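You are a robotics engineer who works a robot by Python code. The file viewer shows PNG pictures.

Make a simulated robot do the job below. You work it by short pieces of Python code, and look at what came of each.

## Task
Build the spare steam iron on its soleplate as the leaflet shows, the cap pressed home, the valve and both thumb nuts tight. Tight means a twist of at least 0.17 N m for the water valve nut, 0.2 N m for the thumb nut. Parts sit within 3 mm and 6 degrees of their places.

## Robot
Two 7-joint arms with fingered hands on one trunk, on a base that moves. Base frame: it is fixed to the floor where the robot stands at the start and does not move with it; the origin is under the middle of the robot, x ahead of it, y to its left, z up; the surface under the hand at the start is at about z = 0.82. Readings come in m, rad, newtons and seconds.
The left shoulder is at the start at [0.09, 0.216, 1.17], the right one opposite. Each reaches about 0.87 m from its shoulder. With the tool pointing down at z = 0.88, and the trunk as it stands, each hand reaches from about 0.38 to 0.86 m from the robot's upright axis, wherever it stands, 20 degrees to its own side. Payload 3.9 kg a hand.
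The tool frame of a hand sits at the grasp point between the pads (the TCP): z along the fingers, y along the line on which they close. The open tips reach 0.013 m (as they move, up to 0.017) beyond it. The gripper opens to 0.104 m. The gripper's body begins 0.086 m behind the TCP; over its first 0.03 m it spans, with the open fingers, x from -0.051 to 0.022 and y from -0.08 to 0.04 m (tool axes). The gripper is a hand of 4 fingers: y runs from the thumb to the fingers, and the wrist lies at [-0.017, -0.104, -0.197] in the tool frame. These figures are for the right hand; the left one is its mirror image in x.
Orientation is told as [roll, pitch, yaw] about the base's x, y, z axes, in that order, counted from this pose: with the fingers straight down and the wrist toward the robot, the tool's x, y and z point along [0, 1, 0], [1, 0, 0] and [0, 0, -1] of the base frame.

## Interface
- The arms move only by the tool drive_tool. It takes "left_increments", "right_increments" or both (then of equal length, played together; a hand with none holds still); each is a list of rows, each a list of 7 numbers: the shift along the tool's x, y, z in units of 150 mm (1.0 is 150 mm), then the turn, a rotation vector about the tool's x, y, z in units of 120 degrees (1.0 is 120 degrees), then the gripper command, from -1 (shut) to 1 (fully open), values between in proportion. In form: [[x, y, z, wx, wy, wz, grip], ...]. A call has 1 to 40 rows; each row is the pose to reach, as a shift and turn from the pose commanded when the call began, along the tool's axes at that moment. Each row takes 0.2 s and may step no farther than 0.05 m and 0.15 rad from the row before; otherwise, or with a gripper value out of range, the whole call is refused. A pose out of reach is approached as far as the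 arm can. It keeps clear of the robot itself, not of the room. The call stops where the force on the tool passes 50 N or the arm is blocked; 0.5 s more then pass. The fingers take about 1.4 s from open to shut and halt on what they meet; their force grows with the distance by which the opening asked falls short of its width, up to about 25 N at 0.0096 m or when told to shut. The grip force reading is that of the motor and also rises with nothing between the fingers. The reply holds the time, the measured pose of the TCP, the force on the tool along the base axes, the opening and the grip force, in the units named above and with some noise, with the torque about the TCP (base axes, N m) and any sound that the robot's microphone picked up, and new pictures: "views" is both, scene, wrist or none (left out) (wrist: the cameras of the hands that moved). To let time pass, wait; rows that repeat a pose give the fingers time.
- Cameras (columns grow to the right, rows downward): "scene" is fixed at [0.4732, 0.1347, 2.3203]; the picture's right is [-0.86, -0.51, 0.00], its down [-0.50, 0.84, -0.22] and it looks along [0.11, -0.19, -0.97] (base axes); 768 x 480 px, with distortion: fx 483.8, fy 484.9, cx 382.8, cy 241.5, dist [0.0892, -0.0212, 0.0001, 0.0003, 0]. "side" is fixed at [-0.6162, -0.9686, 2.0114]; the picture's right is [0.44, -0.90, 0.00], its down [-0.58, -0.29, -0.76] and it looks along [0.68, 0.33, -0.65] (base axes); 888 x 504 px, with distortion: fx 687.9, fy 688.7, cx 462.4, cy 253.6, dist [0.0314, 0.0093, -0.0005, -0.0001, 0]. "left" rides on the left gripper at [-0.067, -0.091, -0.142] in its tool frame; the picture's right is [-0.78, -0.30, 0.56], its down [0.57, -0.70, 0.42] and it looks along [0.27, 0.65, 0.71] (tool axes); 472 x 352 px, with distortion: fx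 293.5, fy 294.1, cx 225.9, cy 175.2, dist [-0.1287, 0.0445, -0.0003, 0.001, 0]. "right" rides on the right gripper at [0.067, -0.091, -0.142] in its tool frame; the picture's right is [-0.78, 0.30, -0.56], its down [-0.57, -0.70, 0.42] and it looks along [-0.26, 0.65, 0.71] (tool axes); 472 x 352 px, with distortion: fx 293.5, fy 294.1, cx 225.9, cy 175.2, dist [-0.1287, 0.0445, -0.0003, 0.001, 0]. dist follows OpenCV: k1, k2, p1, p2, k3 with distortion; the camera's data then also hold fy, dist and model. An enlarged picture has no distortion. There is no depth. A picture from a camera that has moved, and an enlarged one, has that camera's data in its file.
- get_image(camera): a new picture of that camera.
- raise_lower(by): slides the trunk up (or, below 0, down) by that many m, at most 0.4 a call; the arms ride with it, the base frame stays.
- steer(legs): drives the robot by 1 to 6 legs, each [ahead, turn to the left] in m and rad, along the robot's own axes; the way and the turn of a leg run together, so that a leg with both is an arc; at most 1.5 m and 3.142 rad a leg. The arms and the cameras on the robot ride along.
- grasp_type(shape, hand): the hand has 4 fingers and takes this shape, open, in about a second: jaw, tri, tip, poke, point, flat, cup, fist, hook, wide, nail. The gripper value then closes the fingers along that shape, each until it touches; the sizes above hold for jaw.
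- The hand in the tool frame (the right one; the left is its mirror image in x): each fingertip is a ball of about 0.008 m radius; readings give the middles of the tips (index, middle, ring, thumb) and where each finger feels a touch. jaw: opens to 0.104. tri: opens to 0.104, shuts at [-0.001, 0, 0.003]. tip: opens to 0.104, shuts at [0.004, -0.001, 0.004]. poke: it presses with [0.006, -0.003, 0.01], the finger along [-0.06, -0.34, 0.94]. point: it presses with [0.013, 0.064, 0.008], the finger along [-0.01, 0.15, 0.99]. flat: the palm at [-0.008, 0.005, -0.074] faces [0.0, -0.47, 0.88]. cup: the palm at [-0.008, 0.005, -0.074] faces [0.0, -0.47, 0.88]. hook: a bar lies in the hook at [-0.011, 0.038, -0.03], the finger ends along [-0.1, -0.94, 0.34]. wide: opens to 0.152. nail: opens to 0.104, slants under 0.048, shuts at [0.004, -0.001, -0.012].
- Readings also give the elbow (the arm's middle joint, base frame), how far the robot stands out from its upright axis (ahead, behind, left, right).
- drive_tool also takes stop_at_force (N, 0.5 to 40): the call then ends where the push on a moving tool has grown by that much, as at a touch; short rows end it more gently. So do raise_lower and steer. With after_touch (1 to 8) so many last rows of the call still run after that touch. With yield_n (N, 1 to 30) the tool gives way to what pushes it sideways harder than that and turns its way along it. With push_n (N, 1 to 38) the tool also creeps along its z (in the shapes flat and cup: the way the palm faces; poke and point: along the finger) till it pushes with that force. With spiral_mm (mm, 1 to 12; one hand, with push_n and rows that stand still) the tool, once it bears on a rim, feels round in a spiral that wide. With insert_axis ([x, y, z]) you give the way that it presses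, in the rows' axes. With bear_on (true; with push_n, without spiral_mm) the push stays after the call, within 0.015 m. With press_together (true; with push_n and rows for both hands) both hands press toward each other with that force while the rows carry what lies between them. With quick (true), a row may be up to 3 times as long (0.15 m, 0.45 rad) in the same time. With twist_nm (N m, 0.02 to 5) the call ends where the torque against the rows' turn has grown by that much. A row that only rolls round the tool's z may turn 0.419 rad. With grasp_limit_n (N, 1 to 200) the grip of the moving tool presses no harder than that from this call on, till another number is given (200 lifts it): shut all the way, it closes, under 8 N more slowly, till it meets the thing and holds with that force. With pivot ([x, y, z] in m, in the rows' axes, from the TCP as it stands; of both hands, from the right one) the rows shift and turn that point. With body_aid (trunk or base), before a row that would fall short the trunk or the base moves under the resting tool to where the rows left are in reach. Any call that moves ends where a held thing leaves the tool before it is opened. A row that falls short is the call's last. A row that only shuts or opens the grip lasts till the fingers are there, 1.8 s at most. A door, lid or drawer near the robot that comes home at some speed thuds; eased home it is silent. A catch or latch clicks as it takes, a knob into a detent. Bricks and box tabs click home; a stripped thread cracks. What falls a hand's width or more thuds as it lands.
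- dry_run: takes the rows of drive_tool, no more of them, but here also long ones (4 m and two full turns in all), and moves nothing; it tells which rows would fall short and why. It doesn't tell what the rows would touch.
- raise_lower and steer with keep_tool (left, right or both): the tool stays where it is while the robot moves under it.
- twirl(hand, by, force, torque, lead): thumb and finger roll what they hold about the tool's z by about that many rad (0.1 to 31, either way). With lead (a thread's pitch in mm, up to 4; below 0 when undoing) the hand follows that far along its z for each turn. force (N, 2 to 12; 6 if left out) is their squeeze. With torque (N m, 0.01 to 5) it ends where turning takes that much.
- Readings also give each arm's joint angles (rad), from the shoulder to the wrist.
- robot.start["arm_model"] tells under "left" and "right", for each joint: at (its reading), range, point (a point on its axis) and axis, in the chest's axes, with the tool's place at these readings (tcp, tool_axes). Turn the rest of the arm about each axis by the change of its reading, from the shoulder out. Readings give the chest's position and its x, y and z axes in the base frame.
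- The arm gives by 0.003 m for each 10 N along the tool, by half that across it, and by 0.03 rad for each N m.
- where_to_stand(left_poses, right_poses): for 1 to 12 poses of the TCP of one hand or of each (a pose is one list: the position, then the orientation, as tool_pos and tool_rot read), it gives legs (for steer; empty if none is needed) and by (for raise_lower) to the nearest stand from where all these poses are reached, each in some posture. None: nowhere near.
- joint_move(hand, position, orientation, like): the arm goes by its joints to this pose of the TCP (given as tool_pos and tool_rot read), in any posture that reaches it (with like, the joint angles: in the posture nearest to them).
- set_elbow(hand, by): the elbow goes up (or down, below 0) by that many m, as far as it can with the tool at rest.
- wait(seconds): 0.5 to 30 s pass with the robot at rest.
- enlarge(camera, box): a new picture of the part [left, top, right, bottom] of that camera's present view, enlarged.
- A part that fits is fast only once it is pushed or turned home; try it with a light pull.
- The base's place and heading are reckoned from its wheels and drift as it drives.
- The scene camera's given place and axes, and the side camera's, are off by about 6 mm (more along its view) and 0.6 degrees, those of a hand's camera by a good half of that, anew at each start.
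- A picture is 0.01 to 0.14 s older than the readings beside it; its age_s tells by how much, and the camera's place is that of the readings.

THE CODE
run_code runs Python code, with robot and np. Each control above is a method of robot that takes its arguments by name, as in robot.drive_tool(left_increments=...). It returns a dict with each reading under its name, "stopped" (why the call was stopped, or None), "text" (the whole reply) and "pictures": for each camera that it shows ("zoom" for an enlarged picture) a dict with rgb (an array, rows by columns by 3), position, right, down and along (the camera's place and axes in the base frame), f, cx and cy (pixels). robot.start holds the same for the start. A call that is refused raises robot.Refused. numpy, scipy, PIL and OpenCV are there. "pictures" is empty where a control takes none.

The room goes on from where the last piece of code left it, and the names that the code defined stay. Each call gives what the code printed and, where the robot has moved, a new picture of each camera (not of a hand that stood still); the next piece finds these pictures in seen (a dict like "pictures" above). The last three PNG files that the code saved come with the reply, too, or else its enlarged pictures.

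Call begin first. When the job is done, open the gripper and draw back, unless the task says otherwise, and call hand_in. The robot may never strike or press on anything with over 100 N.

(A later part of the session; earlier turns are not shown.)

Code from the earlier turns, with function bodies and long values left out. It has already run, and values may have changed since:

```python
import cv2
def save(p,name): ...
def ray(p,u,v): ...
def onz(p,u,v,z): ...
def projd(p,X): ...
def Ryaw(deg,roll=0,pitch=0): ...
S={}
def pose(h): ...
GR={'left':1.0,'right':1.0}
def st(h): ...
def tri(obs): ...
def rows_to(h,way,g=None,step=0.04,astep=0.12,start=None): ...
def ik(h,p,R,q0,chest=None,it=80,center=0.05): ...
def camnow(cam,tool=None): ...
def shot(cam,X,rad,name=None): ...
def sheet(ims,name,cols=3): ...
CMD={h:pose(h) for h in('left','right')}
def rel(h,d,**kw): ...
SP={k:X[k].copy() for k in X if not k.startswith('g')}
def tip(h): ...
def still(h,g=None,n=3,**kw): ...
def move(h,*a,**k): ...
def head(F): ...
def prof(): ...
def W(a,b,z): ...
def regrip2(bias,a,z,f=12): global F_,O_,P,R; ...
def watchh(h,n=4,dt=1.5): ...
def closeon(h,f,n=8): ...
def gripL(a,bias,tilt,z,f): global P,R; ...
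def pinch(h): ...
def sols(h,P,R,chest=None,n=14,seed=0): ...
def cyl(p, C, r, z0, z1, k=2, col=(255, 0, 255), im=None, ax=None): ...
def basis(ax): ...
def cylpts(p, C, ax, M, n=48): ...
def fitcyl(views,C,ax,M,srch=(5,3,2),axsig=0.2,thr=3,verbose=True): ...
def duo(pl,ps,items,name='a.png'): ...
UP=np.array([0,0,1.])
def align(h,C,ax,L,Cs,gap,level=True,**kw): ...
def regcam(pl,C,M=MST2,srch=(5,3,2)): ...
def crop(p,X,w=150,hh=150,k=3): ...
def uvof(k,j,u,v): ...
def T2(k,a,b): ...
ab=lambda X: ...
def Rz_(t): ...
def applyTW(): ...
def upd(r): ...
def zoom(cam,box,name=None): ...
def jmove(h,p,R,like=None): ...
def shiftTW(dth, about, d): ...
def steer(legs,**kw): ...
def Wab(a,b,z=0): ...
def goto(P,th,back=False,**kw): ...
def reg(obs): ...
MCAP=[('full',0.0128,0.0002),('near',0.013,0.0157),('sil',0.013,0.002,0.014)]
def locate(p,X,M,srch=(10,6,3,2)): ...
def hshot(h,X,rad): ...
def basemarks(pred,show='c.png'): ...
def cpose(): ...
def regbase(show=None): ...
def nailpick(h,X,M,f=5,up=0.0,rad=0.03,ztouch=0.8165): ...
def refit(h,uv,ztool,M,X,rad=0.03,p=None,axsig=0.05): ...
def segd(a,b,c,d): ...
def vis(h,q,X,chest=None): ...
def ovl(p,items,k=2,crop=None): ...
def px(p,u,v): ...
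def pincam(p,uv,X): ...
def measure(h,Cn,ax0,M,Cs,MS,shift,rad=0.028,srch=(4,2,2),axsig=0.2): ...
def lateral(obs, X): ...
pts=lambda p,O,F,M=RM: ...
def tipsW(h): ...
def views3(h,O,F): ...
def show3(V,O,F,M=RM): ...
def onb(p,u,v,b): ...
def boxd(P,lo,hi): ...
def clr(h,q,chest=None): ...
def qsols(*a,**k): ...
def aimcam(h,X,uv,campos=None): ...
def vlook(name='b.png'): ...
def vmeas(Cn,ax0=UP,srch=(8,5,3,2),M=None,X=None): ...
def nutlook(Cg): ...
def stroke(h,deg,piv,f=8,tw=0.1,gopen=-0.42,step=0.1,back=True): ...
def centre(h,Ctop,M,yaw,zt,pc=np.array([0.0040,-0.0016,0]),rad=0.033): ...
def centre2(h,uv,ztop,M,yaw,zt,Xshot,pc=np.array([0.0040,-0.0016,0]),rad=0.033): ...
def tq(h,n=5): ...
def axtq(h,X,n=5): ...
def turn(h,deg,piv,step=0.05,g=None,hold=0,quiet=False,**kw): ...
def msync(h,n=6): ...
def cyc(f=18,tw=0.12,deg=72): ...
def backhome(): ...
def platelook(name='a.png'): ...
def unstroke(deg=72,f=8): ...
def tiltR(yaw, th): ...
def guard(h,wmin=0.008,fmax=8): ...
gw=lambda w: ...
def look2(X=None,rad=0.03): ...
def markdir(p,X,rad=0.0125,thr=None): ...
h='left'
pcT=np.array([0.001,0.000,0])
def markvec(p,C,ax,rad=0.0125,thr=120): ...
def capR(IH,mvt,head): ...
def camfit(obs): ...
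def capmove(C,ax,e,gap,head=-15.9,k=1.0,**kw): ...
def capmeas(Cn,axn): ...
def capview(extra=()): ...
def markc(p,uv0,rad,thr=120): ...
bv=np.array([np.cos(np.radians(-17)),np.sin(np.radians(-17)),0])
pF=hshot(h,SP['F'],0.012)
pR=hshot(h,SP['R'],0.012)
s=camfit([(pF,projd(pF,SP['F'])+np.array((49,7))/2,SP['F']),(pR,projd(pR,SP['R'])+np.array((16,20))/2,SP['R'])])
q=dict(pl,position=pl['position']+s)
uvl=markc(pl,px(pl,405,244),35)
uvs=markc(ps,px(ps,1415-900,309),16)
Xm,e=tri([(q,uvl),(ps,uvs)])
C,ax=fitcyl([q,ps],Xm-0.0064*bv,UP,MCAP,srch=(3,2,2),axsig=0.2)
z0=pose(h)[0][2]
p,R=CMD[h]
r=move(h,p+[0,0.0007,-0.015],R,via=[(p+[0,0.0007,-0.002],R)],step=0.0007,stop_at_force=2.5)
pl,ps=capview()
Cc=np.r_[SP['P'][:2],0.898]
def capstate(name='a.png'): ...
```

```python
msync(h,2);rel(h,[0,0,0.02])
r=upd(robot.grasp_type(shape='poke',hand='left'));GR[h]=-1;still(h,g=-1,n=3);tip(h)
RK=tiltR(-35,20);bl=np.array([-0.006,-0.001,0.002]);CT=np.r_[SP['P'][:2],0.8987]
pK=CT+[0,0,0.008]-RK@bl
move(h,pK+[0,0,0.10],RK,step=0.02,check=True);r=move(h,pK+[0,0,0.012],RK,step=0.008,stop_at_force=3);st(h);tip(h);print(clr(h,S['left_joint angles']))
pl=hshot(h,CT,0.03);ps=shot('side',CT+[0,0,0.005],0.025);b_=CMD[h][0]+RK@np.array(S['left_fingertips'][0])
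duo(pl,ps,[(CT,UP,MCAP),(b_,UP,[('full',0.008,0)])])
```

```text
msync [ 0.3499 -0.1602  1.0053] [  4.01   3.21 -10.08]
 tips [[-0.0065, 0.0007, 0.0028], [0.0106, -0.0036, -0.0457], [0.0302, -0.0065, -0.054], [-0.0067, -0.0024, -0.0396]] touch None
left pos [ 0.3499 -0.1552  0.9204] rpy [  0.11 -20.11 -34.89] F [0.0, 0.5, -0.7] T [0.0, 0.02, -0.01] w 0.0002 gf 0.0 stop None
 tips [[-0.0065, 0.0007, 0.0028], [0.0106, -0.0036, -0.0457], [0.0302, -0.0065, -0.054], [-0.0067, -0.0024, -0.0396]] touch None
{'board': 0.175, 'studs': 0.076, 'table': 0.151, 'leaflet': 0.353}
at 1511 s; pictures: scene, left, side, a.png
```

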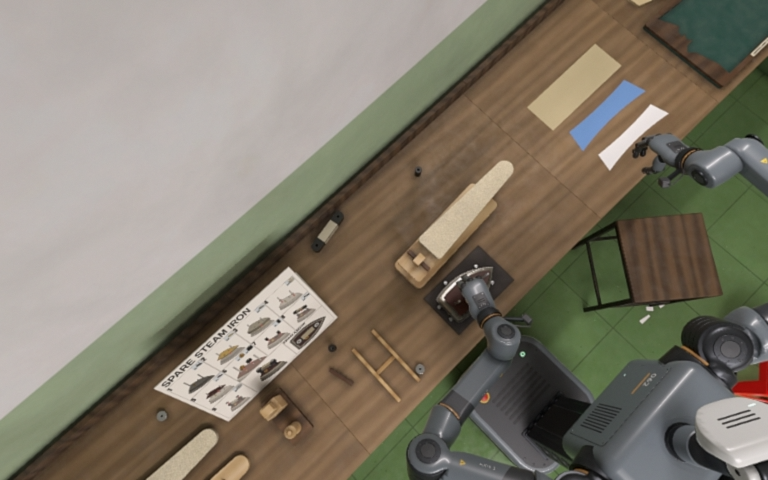

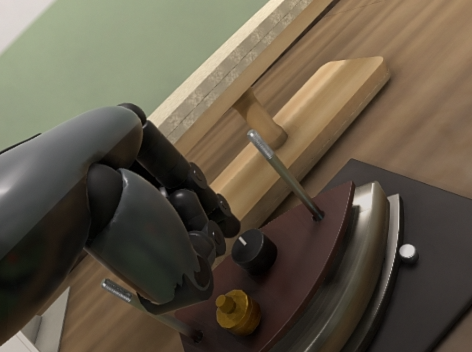

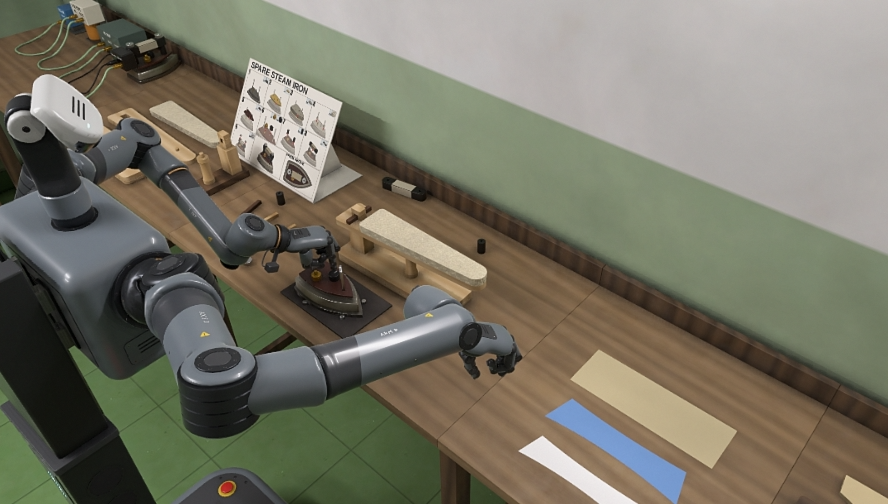

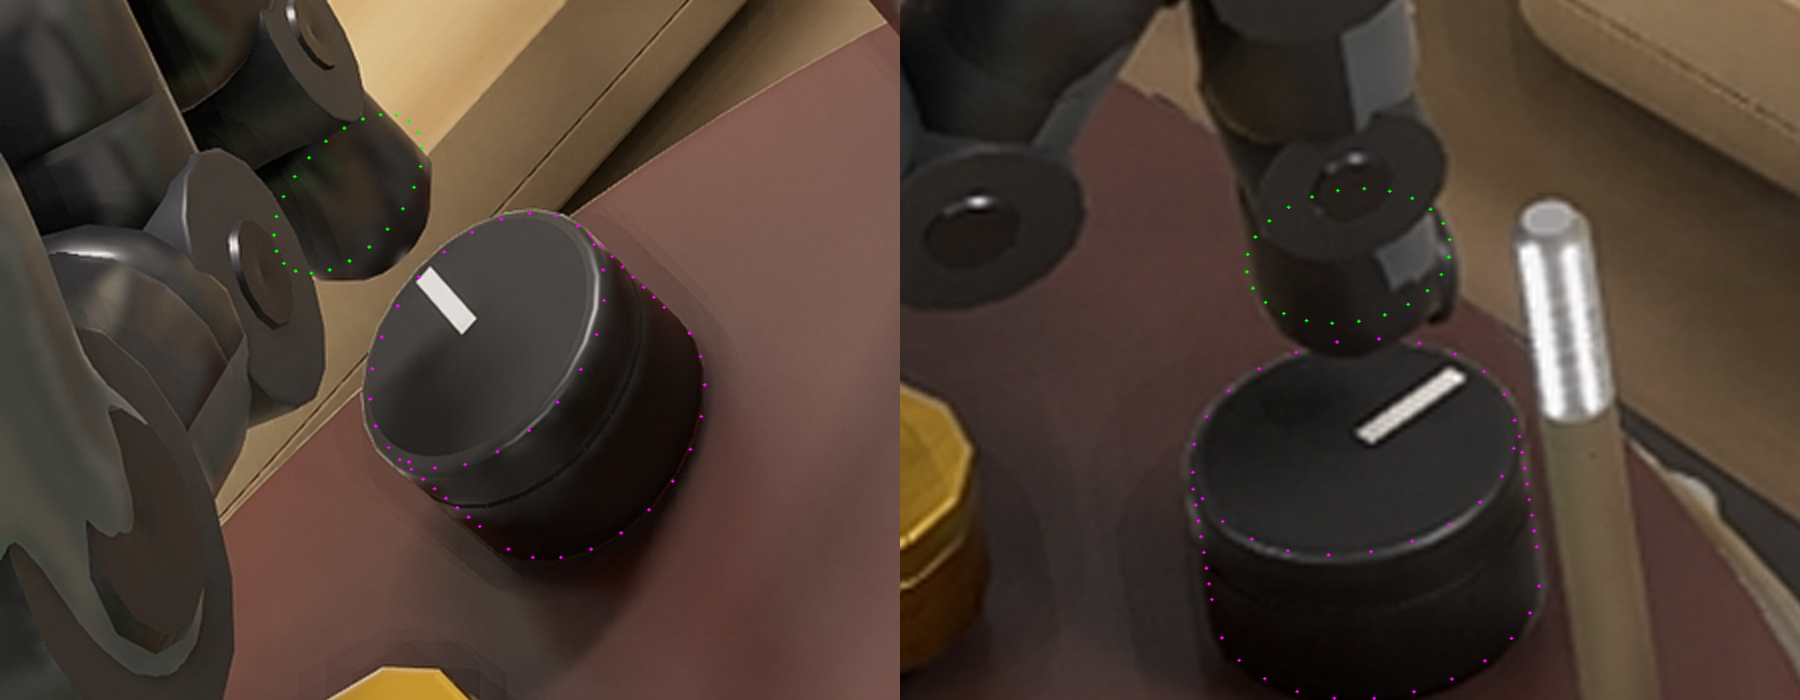

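```python
r=move(h,pK+[0,0,-0.003],RK,step=0.001,stop_at_force=2.5);st(h)
def snd(r): return [l for l in r['text'].split('\n') if 'sound' in l or 'click' in l or 'hear' in l]
ims=[]
for f in (6,12,18):
    r=still(h,n=8,push_n=f);print(f,np.array(S['left_tool_pos']),S['left_ft_force'],S.get('left_touch'),snd(r))
    ps=shot('side',SP['P']+[0,0,0.002],0.025);ims.append(ovl(ps,[(np.r_[SP['P'][:2],0.8975],UP,MCAP)],5,(600,700)))
sheet(ims,'a.png',3)
```

```text
STOPPED stopped in row 16 (left hand): the force on the tool changed by as much as was asked; the commanded pose now lies on the row's line, as far along as the tool got
left pos [ 0.3489 -0.1546  0.908 ] rpy [  0.11 -20.11 -34.89] F [0.4, -0.4, 0.8] T [0.01, -0.02, -0.04] w 0.0002 gf 0.2 stop stopped in row 16 (left hand): the force on the tool changed by as much as was asked; the commanded pose now lies on the row's line, as far along as the tool got
6 [ 0.3495 -0.1547  0.9076] [0.5, 0.7, 6.0] [[-0.0103, 0.002, 0.0106], None, None, None] []
12 [ 0.3485 -0.1535  0.9075] [-0.9, 3.4, 11.1] [[-0.0098, 0.0028, 0.0111], None, None, None] []
18 [ 0.3468 -0.1536  0.906 ] [-1.8, 5.3, 18.2] [[-0.0103, 0.0042, 0.011], None, None, None] []
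at 1521 s; pictures: scene, left, side, a.png
```

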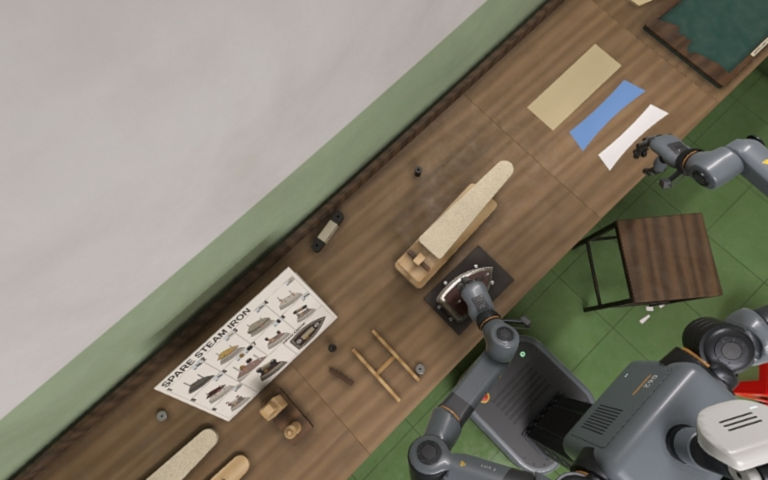

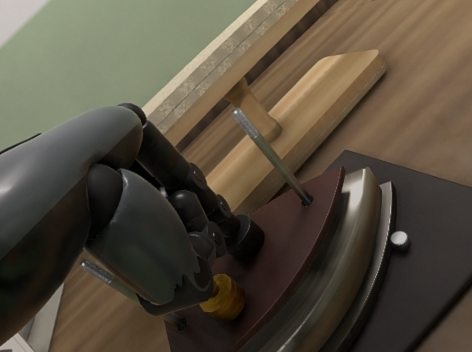

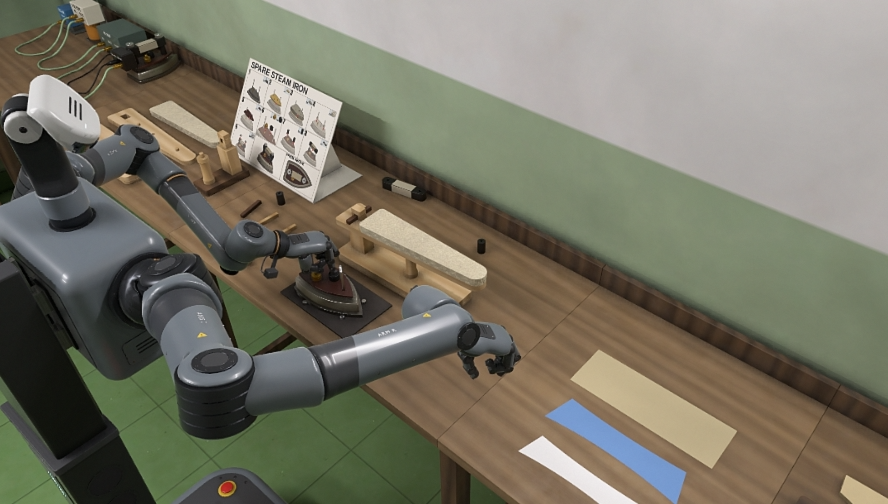

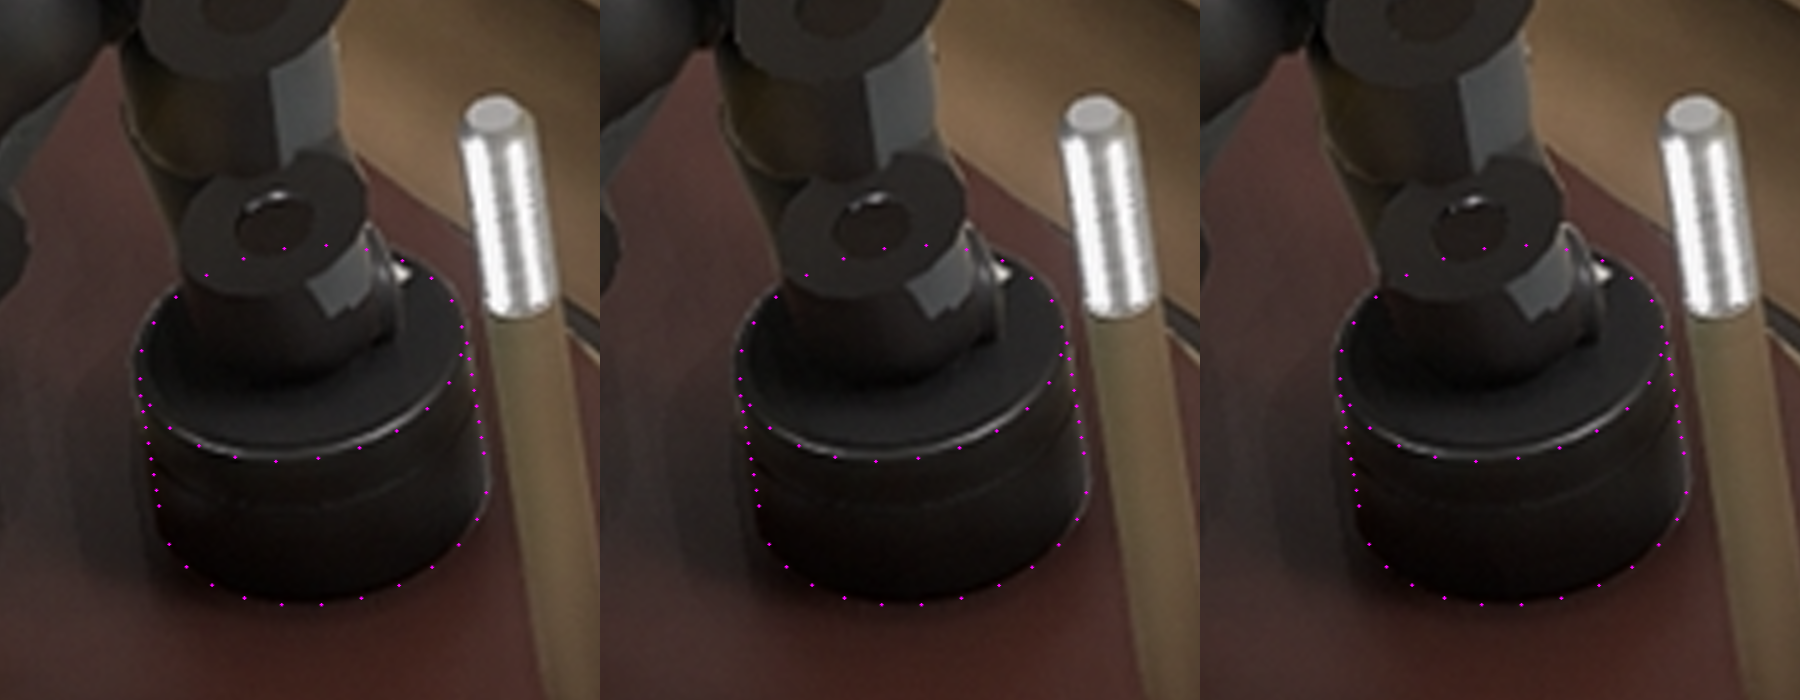

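```python
r=upd(robot.drive_tool(left_increments=[[*map(float,RK.T@np.array([-0.0007,0.002,0])/0.15),0,0,0,-1]]*3,push_n=18));st(h)
r=still(h,n=10,push_n=26);print(np.array(S['left_tool_pos']),S['left_ft_force'],S.get('left_touch'));print(r['text'][:700]);print(r.keys())
ps=shot('side',SP['P']+[0,0,0.002],0.025);im1=ovl(ps,[(np.r_[SP['P'][:2],0.8975],UP,MCAP)],5,(600,700))
up_=RK.T@np.array([0,0,1.])
r=upd(robot.drive_tool(left_increments=[[*map(float,up_*0.003*(i+1)/0.15),0,0,0,-1] for i in range(10)]));msync(h,2)
capstate('b.png');save(im1,'a.png')
```

```text
left pos [ 0.3475 -0.1513  0.9079] rpy [ -0.29 -20.97 -35.12] F [-3.0, 4.3, 19.9] T [-0.23, 0.01, -0.04] w 0.0002 gf 0.1 stop None
[ 0.3477 -0.1515  0.9077] [-3.1, 4.0, 28.2] [[-0.0104, 0.005, 0.0105], None, None, None]
time: 1523.9
left_tool_pos: [0.3481, -0.1627, 0.9077]
left_tool_rot: [-0.008, -0.375, -0.626]
left_ft_force: [-3.1, 4.0, 28.2]
left_mean force: [-3.43, 4.72, 25.03]
left_torque: [-0.34, 0.01, -0.06]
left_grip_width: 0.0002
left_finger_force: 0.1
left_shape: poke
left_fingertips: [[-0.0068, 0.0027, 0.0036], [0.0106, -0.0036, -0.0457], [0.0302, -0.0065, -0.054], [-0.0076, -0.0026, -0.0402]]
left_touch: [[-0.0104, 0.005, 0.0105], -, -, -]
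left_joint angles: [1.072, 0.853, -1.742, 2.051, -0.19, -1.051, 1.838]
left_elbow: [0.2638, 0.273, 1.169]
right_tool_pos: [0.1125, -0.6688, 1.0512]
right_tool_rot: [0.0, -0.003, -0.798]
right_ft_force: [0.6, 0.2, 0.6]
right_mean force: [0.1, 0.03, 0.09]
right_
dict_keys(['stopped', 'text', 'time', 'left_tool_pos', 'left_tool_rot', 'left_ft_force', 'left_mean force', 'left_torque', 'left_grip_width', 'left_finger_force', 'left_shape', 'left_fingertips', 'left_touch', 'left_joint angles', 'left_elbow', 'right_tool_pos', 'right_tool_rot', 'right_ft_force', 'right_mean force', 'right_torque', 'right_grip_width', 'right_finger_force', 'right_shape', 'right_fingertips', 'right_joint angles', 'right_elbow', "left joints allow a turn about the tool's z of", 'trunk travel left (down, up)', 'robot x, y, heading', 'stands out', 'chest position', 'chest axes', 'pictures'])
msync [ 0.3489 -0.1524  0.9206] [  0.06 -20.05 -35.  ]
top z 0.8987 lateral 0.35
mark axis -14.0 radial -15.5 84
at 1527 s; pictures: scene, left, side, b.png, a.png
```

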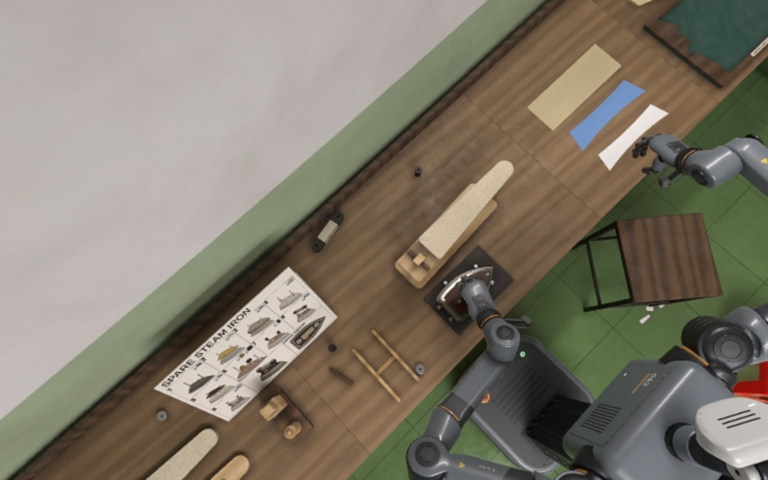

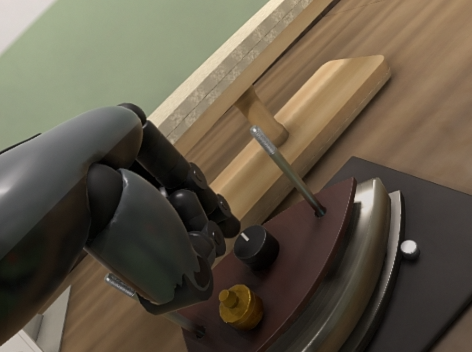

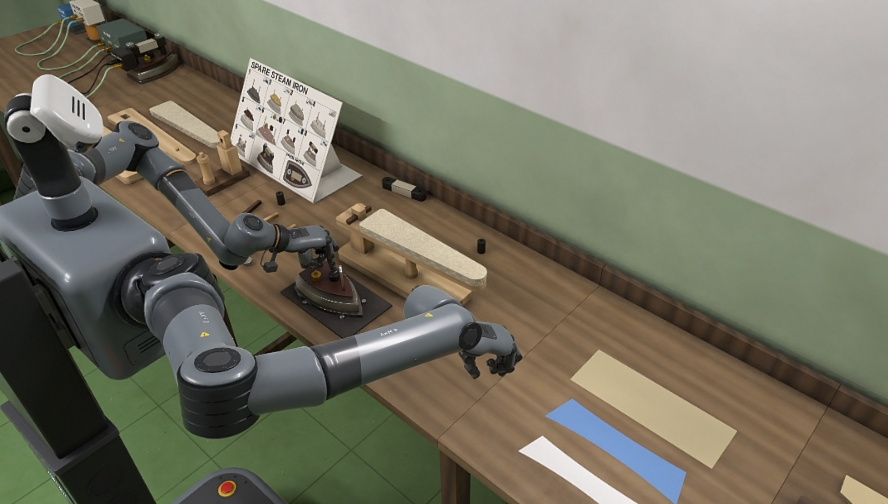

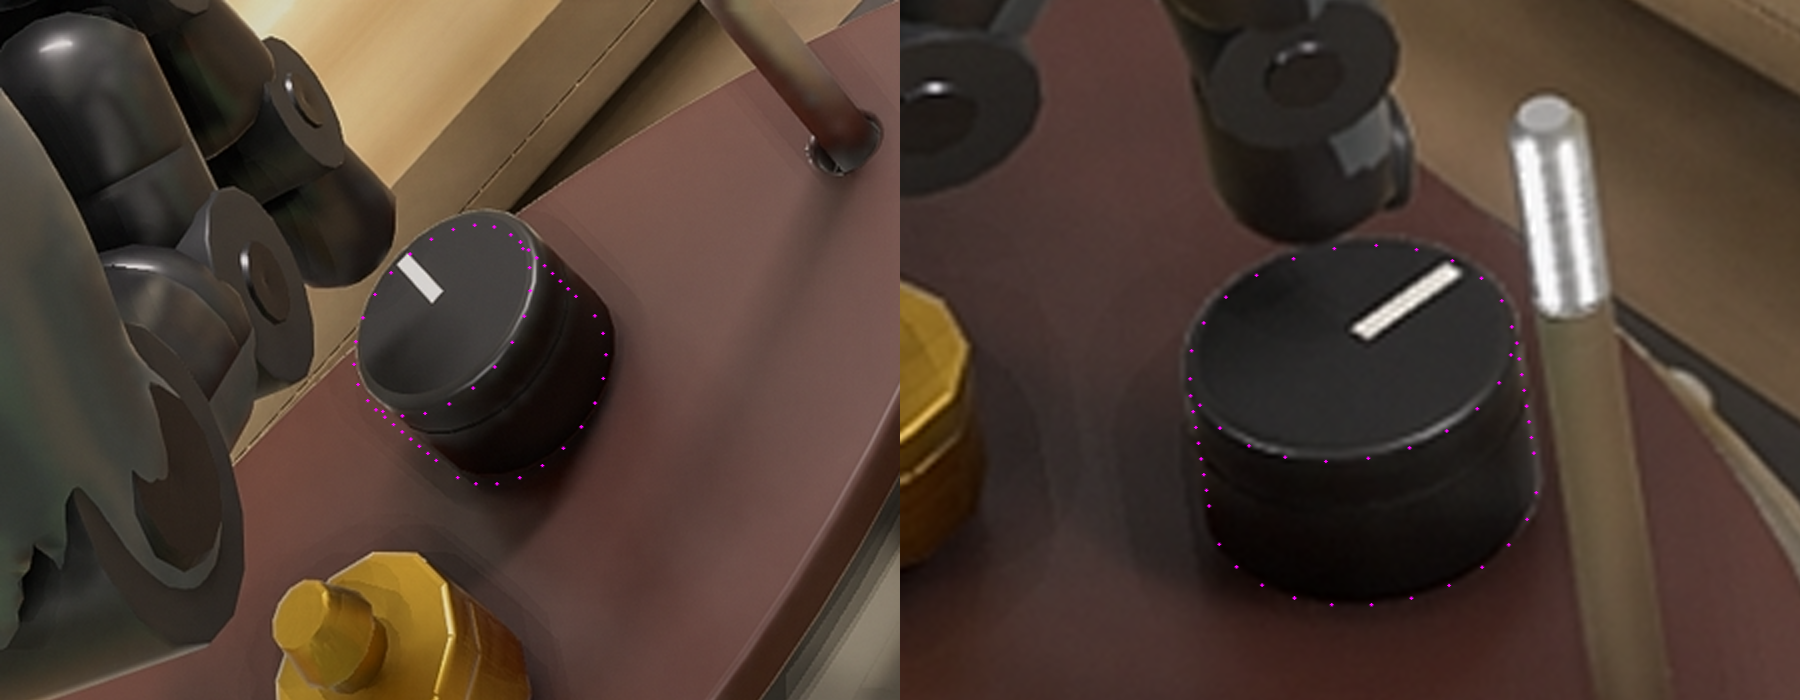

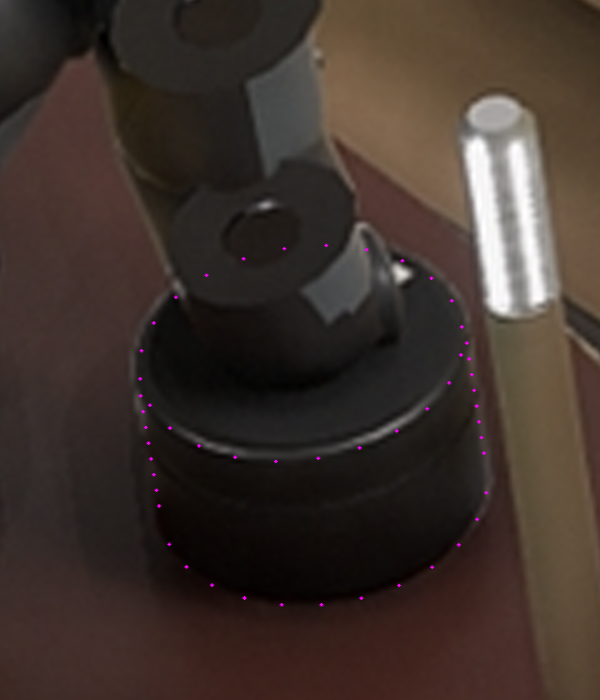

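```python
rel(h,[0,0,0.10],step=0.025)
Rg=Ryaw(-12);move(h,np.r_[SP['P'][:2],1.03],Rg)
r=upd(robot.grasp_type(shape='tri',hand='left'));GR[h]=1;still(h,g=-0.3,n=6)
P=SP['P']*[1,1,0]+[0,0,0.92]-Rg@pcT;move(h,P,Rg,step=0.012,stop_at_force=3,hold=1)
p=hshot(h,CT,0.03);X2=locate(p,CT-[0,0,0.0005],MCAP,(8,5,3,2));print('in tool',(Rg.T@(X2-CMD[h][0])*1000).round(1))
P=X2*[1,1,0]+[0,0,0.8975]-Rg@pcT;r=move(h,P,Rg,step=0.003,via=[(np.r_[P[:2],0.915],Rg)],stop_at_force=2.5);st(h)
p2=hshot(h,CT,0.03);X3=locate(p2,X2,MCAP,(5,3,2));print('in tool',(Rg.T@(X3-CMD[h][0])*1000).round(1))
sheet([ovl(p,[(X2,UP,MCAP)]),ovl(p2,[(X3,UP,MCAP)])],'a.png',2)
```

```text
in tool [-0.4  2.  21.8]
left pos [ 0.3481 -0.1597  0.8959] rpy [  0.11   0.   -11.91] F [-0.1, 0.2, 0.4] T [-0.02, 0.0, -0.01] w 0.0352 gf 0.0 stop None
in tool [ 0.6 -0.8 -0.7]
at 1541 s; pictures: scene, left, side, a.png
```

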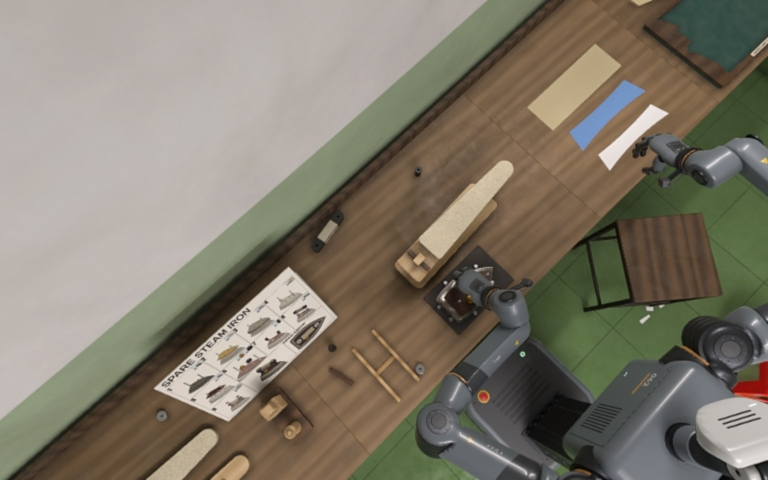

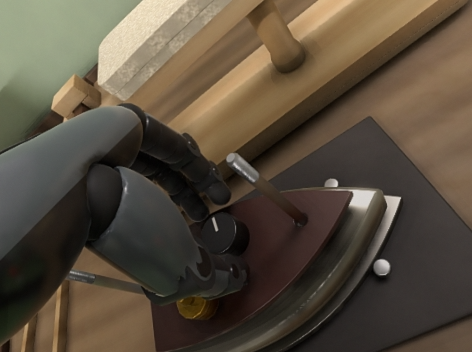

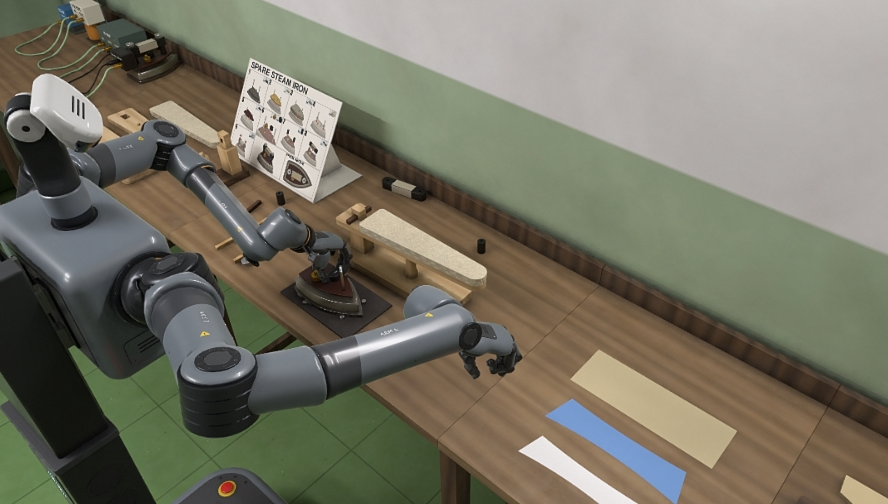

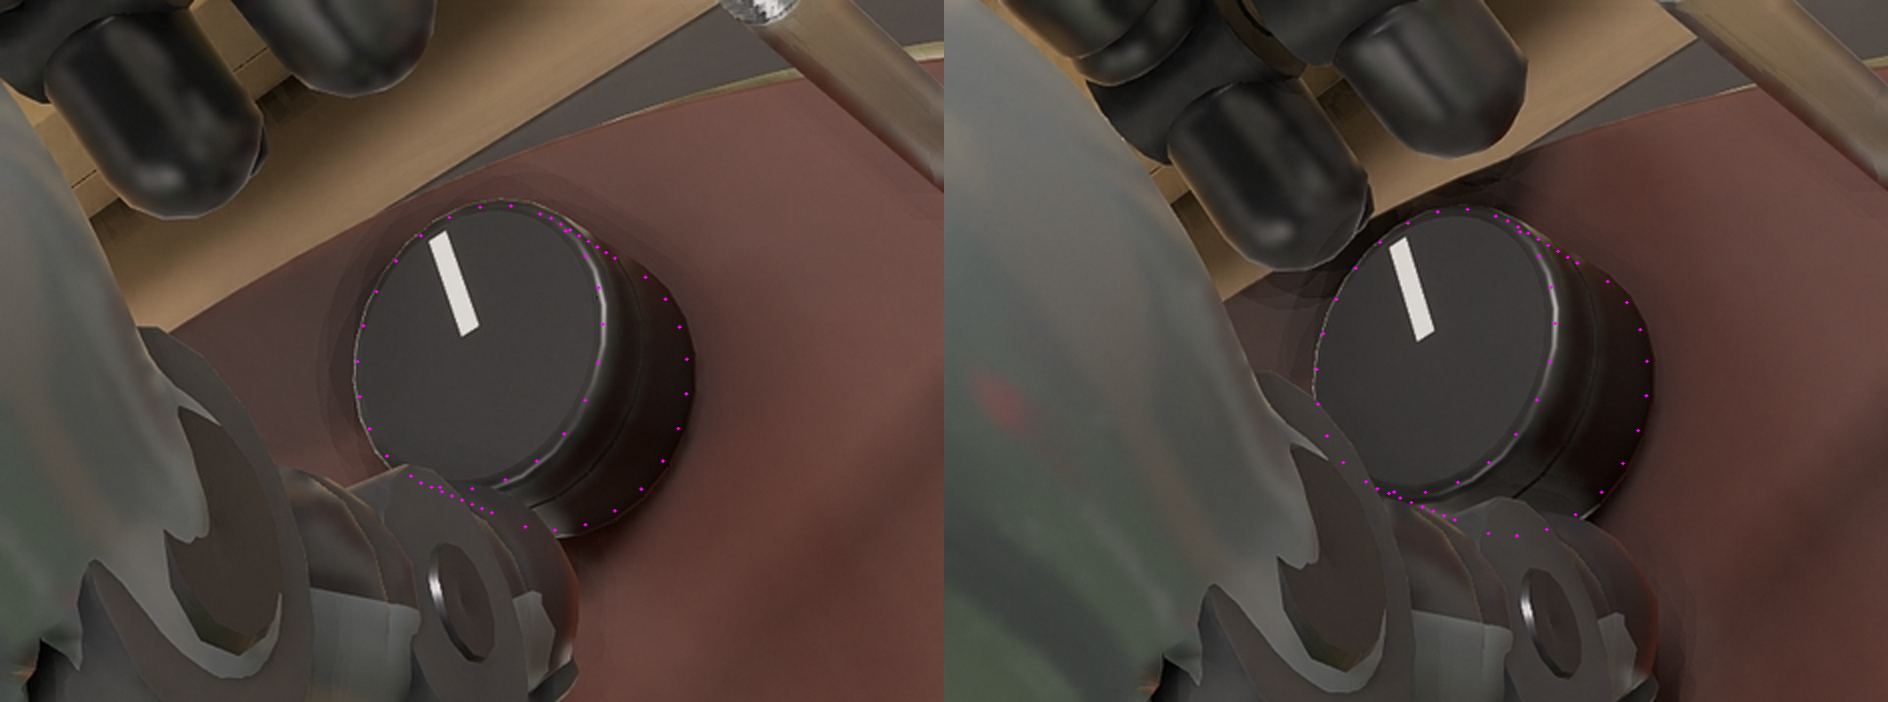

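```python
rel(h,Rg@np.array([0,-0.0005,0]));closeon(h,6,n=5)
ims=[]
def sv(): 
    ps=shot('side',SP['P']+[0,0,0.002],0.025);return ovl(ps,[(np.r_[SP['P'][:2],0.8975],UP,MCAP)],5,(600,700))
ims.append(sv())
for i in range(4):
    r=rel(h,[0,0,0.001],hold=3);print(np.array(S['left_tool_pos']),r.get('left_mean force'),snd(r))
    if i==1:ims.append(sv())
    if r['left_mean force'][2]<-2.3:break
npull=i+1
ims.append(sv());sheet(ims,'a.png',3)
```

```text
left pos [ 0.3486 -0.1602  0.8957] rpy [  0.11   0.   -11.91] F [1.2, -1.0, -0.2] T [-0.03, -0.02, 0.02] w 0.0184 gf 4.3 stop None
 tips [[-0.0076, 0.0167, 0.0046], [0.0105, 0.0149, 0.0046], [0.0302, -0.0054, -0.0611], [0.0007, -0.0223, 0.0027]] touch [[-0.0052, 0.0102, 0.004], [0.0079, 0.009, 0.0041], None, [-0.0002, -0.015, 0.0026]]
[ 0.3484 -0.1599  0.8959] [1.1, -1.59, -1.18] []
[ 0.3487 -0.1604  0.8975] [0.25, -0.36, -2.87] []
at 1548 s; pictures: scene, left, side, a.png
```

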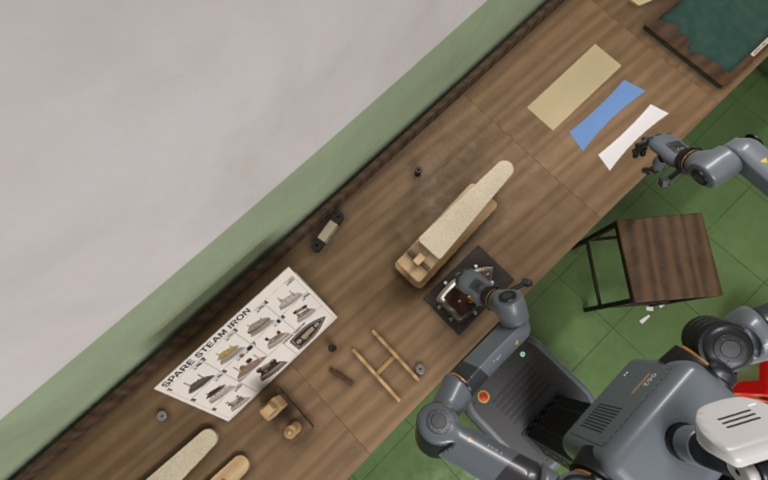

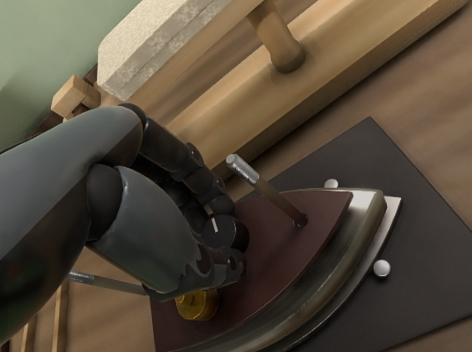

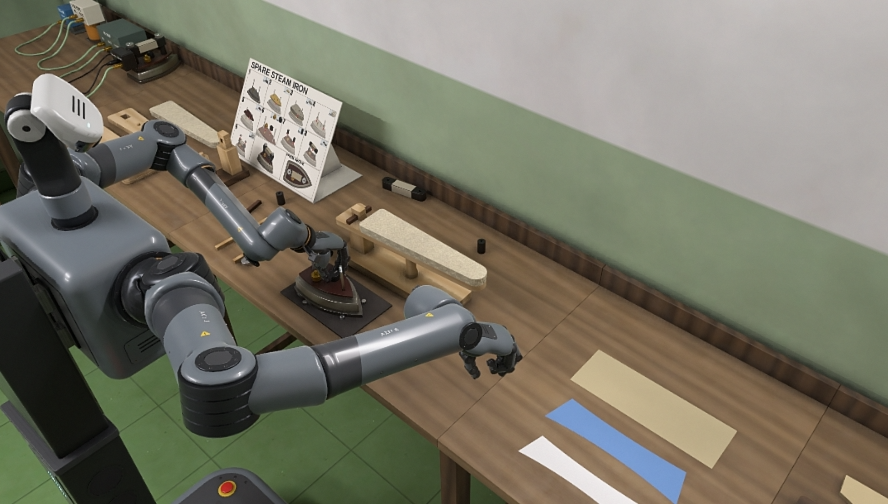

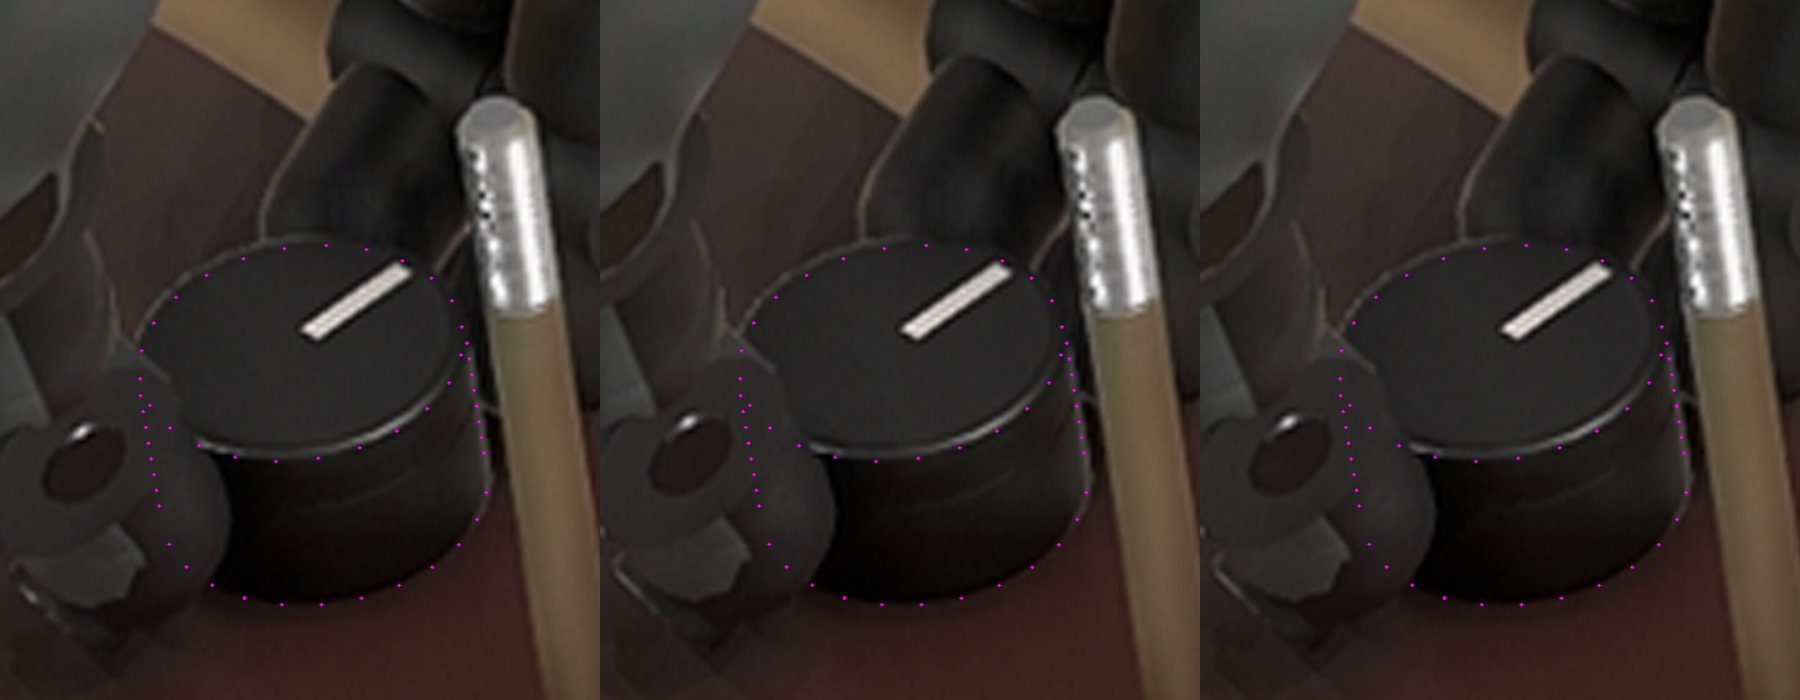

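```python
rel(h,[0,0,-0.001*npull]);still(h,g=-0.3,n=5,grasp_limit_n=200)
rel(h,[0,0,0.03],step=0.005,stop_at_force=3);rel(h,[0,0,0.11],step=0.025,stop_at_force=4)
RLo=tiltR(-88,56);PLo=np.array([0.405,-0.01,0.925])
way=[(np.array([0.38,-0.05,1.07]),Ryaw(-55)),(np.array([0.405,-0.01,1.03]),tiltR(-88,30))]
rows=rows_to(h,way+[(PLo,RLo)],-0.9,0.04,0.12,start=CMD[h]);print(len(rows),robot.dry_run(left_increments=rows)['text'][:400])
move(h,*way[1],g=-0.8,via=way[:1],check=True);print(S['left_joint angles'],clr(h,S['left_joint angles']))
q,e,m=ik(h,PLo,RLo,np.array(S['left_joint angles']),None,it=100);print(q.round(2),e,m,clr(h,q))
```

```text
18 every row is in reach
left fingertips at the last pose, as now bent (base frame): [[0.399, -0.04, 0.943], [0.419, -0.039, 0.944], [0.436, 0.028, 0.949], [0.407, -0.008, 0.9]]
[0.794, 1.445, -0.885, 1.974, 2.552, -0.614, -1.196] {'board': 0.217, 'studs': 0.239, 'table': 0.258, 'leaflet': 0.199}
[ 0.1   0.35  0.1   1.62  1.92 -1.32 -1.4 ] 3.1370337731231336e-16 0.6861285316438002 {'board': 0.196, 'studs': 0.212, 'table': 0.071, 'leaflet': 0.203}
at 1561 s; pictures: scene, left, side
```

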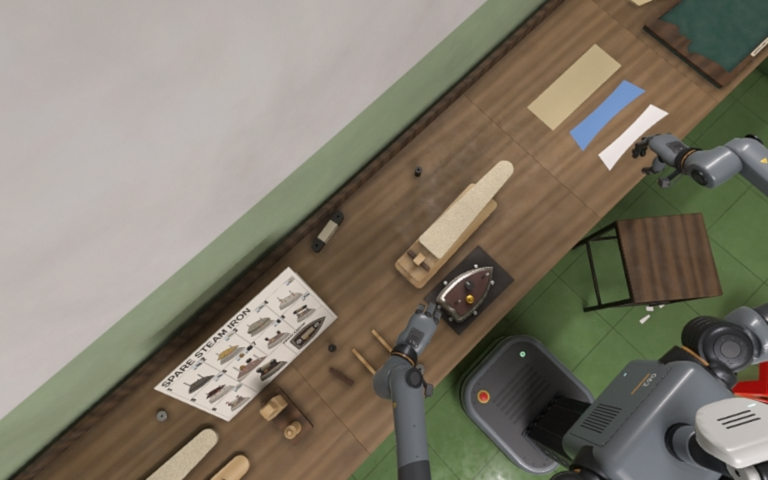

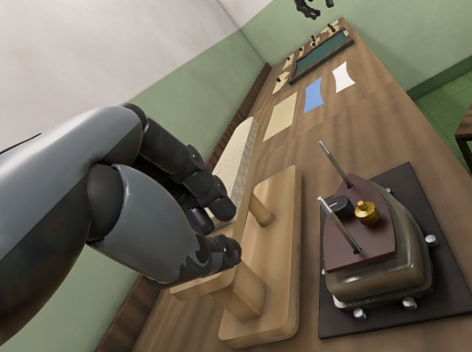

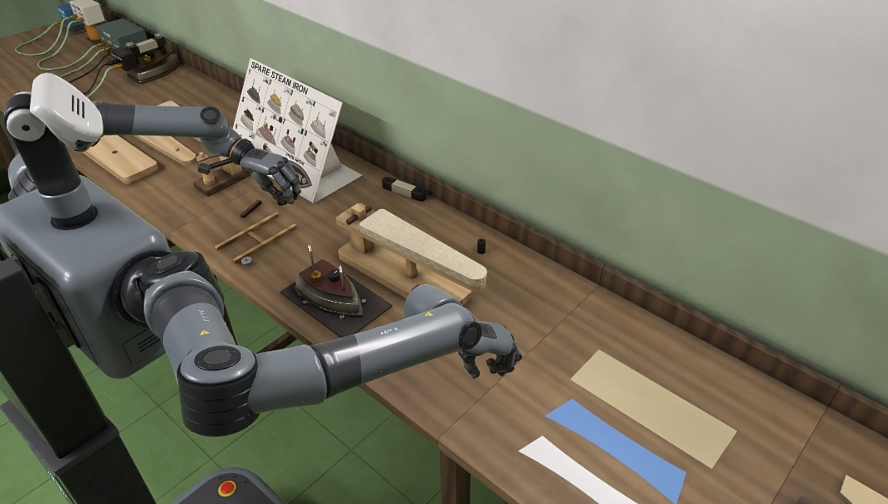

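```python
move(h,PLo+[0,0,0.03],tiltR(-88,50),step=0.02,stop_at_force=5);print(clr(h,S['left_joint angles']))
move(h,PLo,RLo,step=0.01,stop_at_force=5,hold=2);st(h);print(clr(h,S['left_joint angles']),camnow('left')['position'])
p1=hshot(h,np.r_[SP['P'][:2],0.885],0.02);p2=hshot(h,np.r_[SP['V'][:2],0.885],0.02);p3=hshot(h,Wab(0,0,0.865),0.06)
sheet([cv2.resize(p['rgb'],None,fx=1.9,fy=1.9,interpolation=cv2.INTER_CUBIC) for p in (p1,p2)],'a.png',2);save(cv2.resize(p3['rgb'],None,fx=2,fy=2,interpolation=cv2.INTER_CUBIC),'b.png')
```

```text
{'board': 0.195, 'studs': 0.212, 'table': 0.122, 'leaflet': 0.204}
left pos [ 0.4041 -0.0088  0.9241] rpy [ -0.29 -56.04 -87.83] F [0.4, 0.4, -1.2] T [-0.02, 0.02, 0.02] w 0.0095 gf 0.1 stop None
{'board': 0.197, 'studs': 0.212, 'table': 0.07, 'leaflet': 0.204} [0.3285 0.1595 0.9249]
at 1566 s; pictures: scene, left, side, a.png, b.png
```

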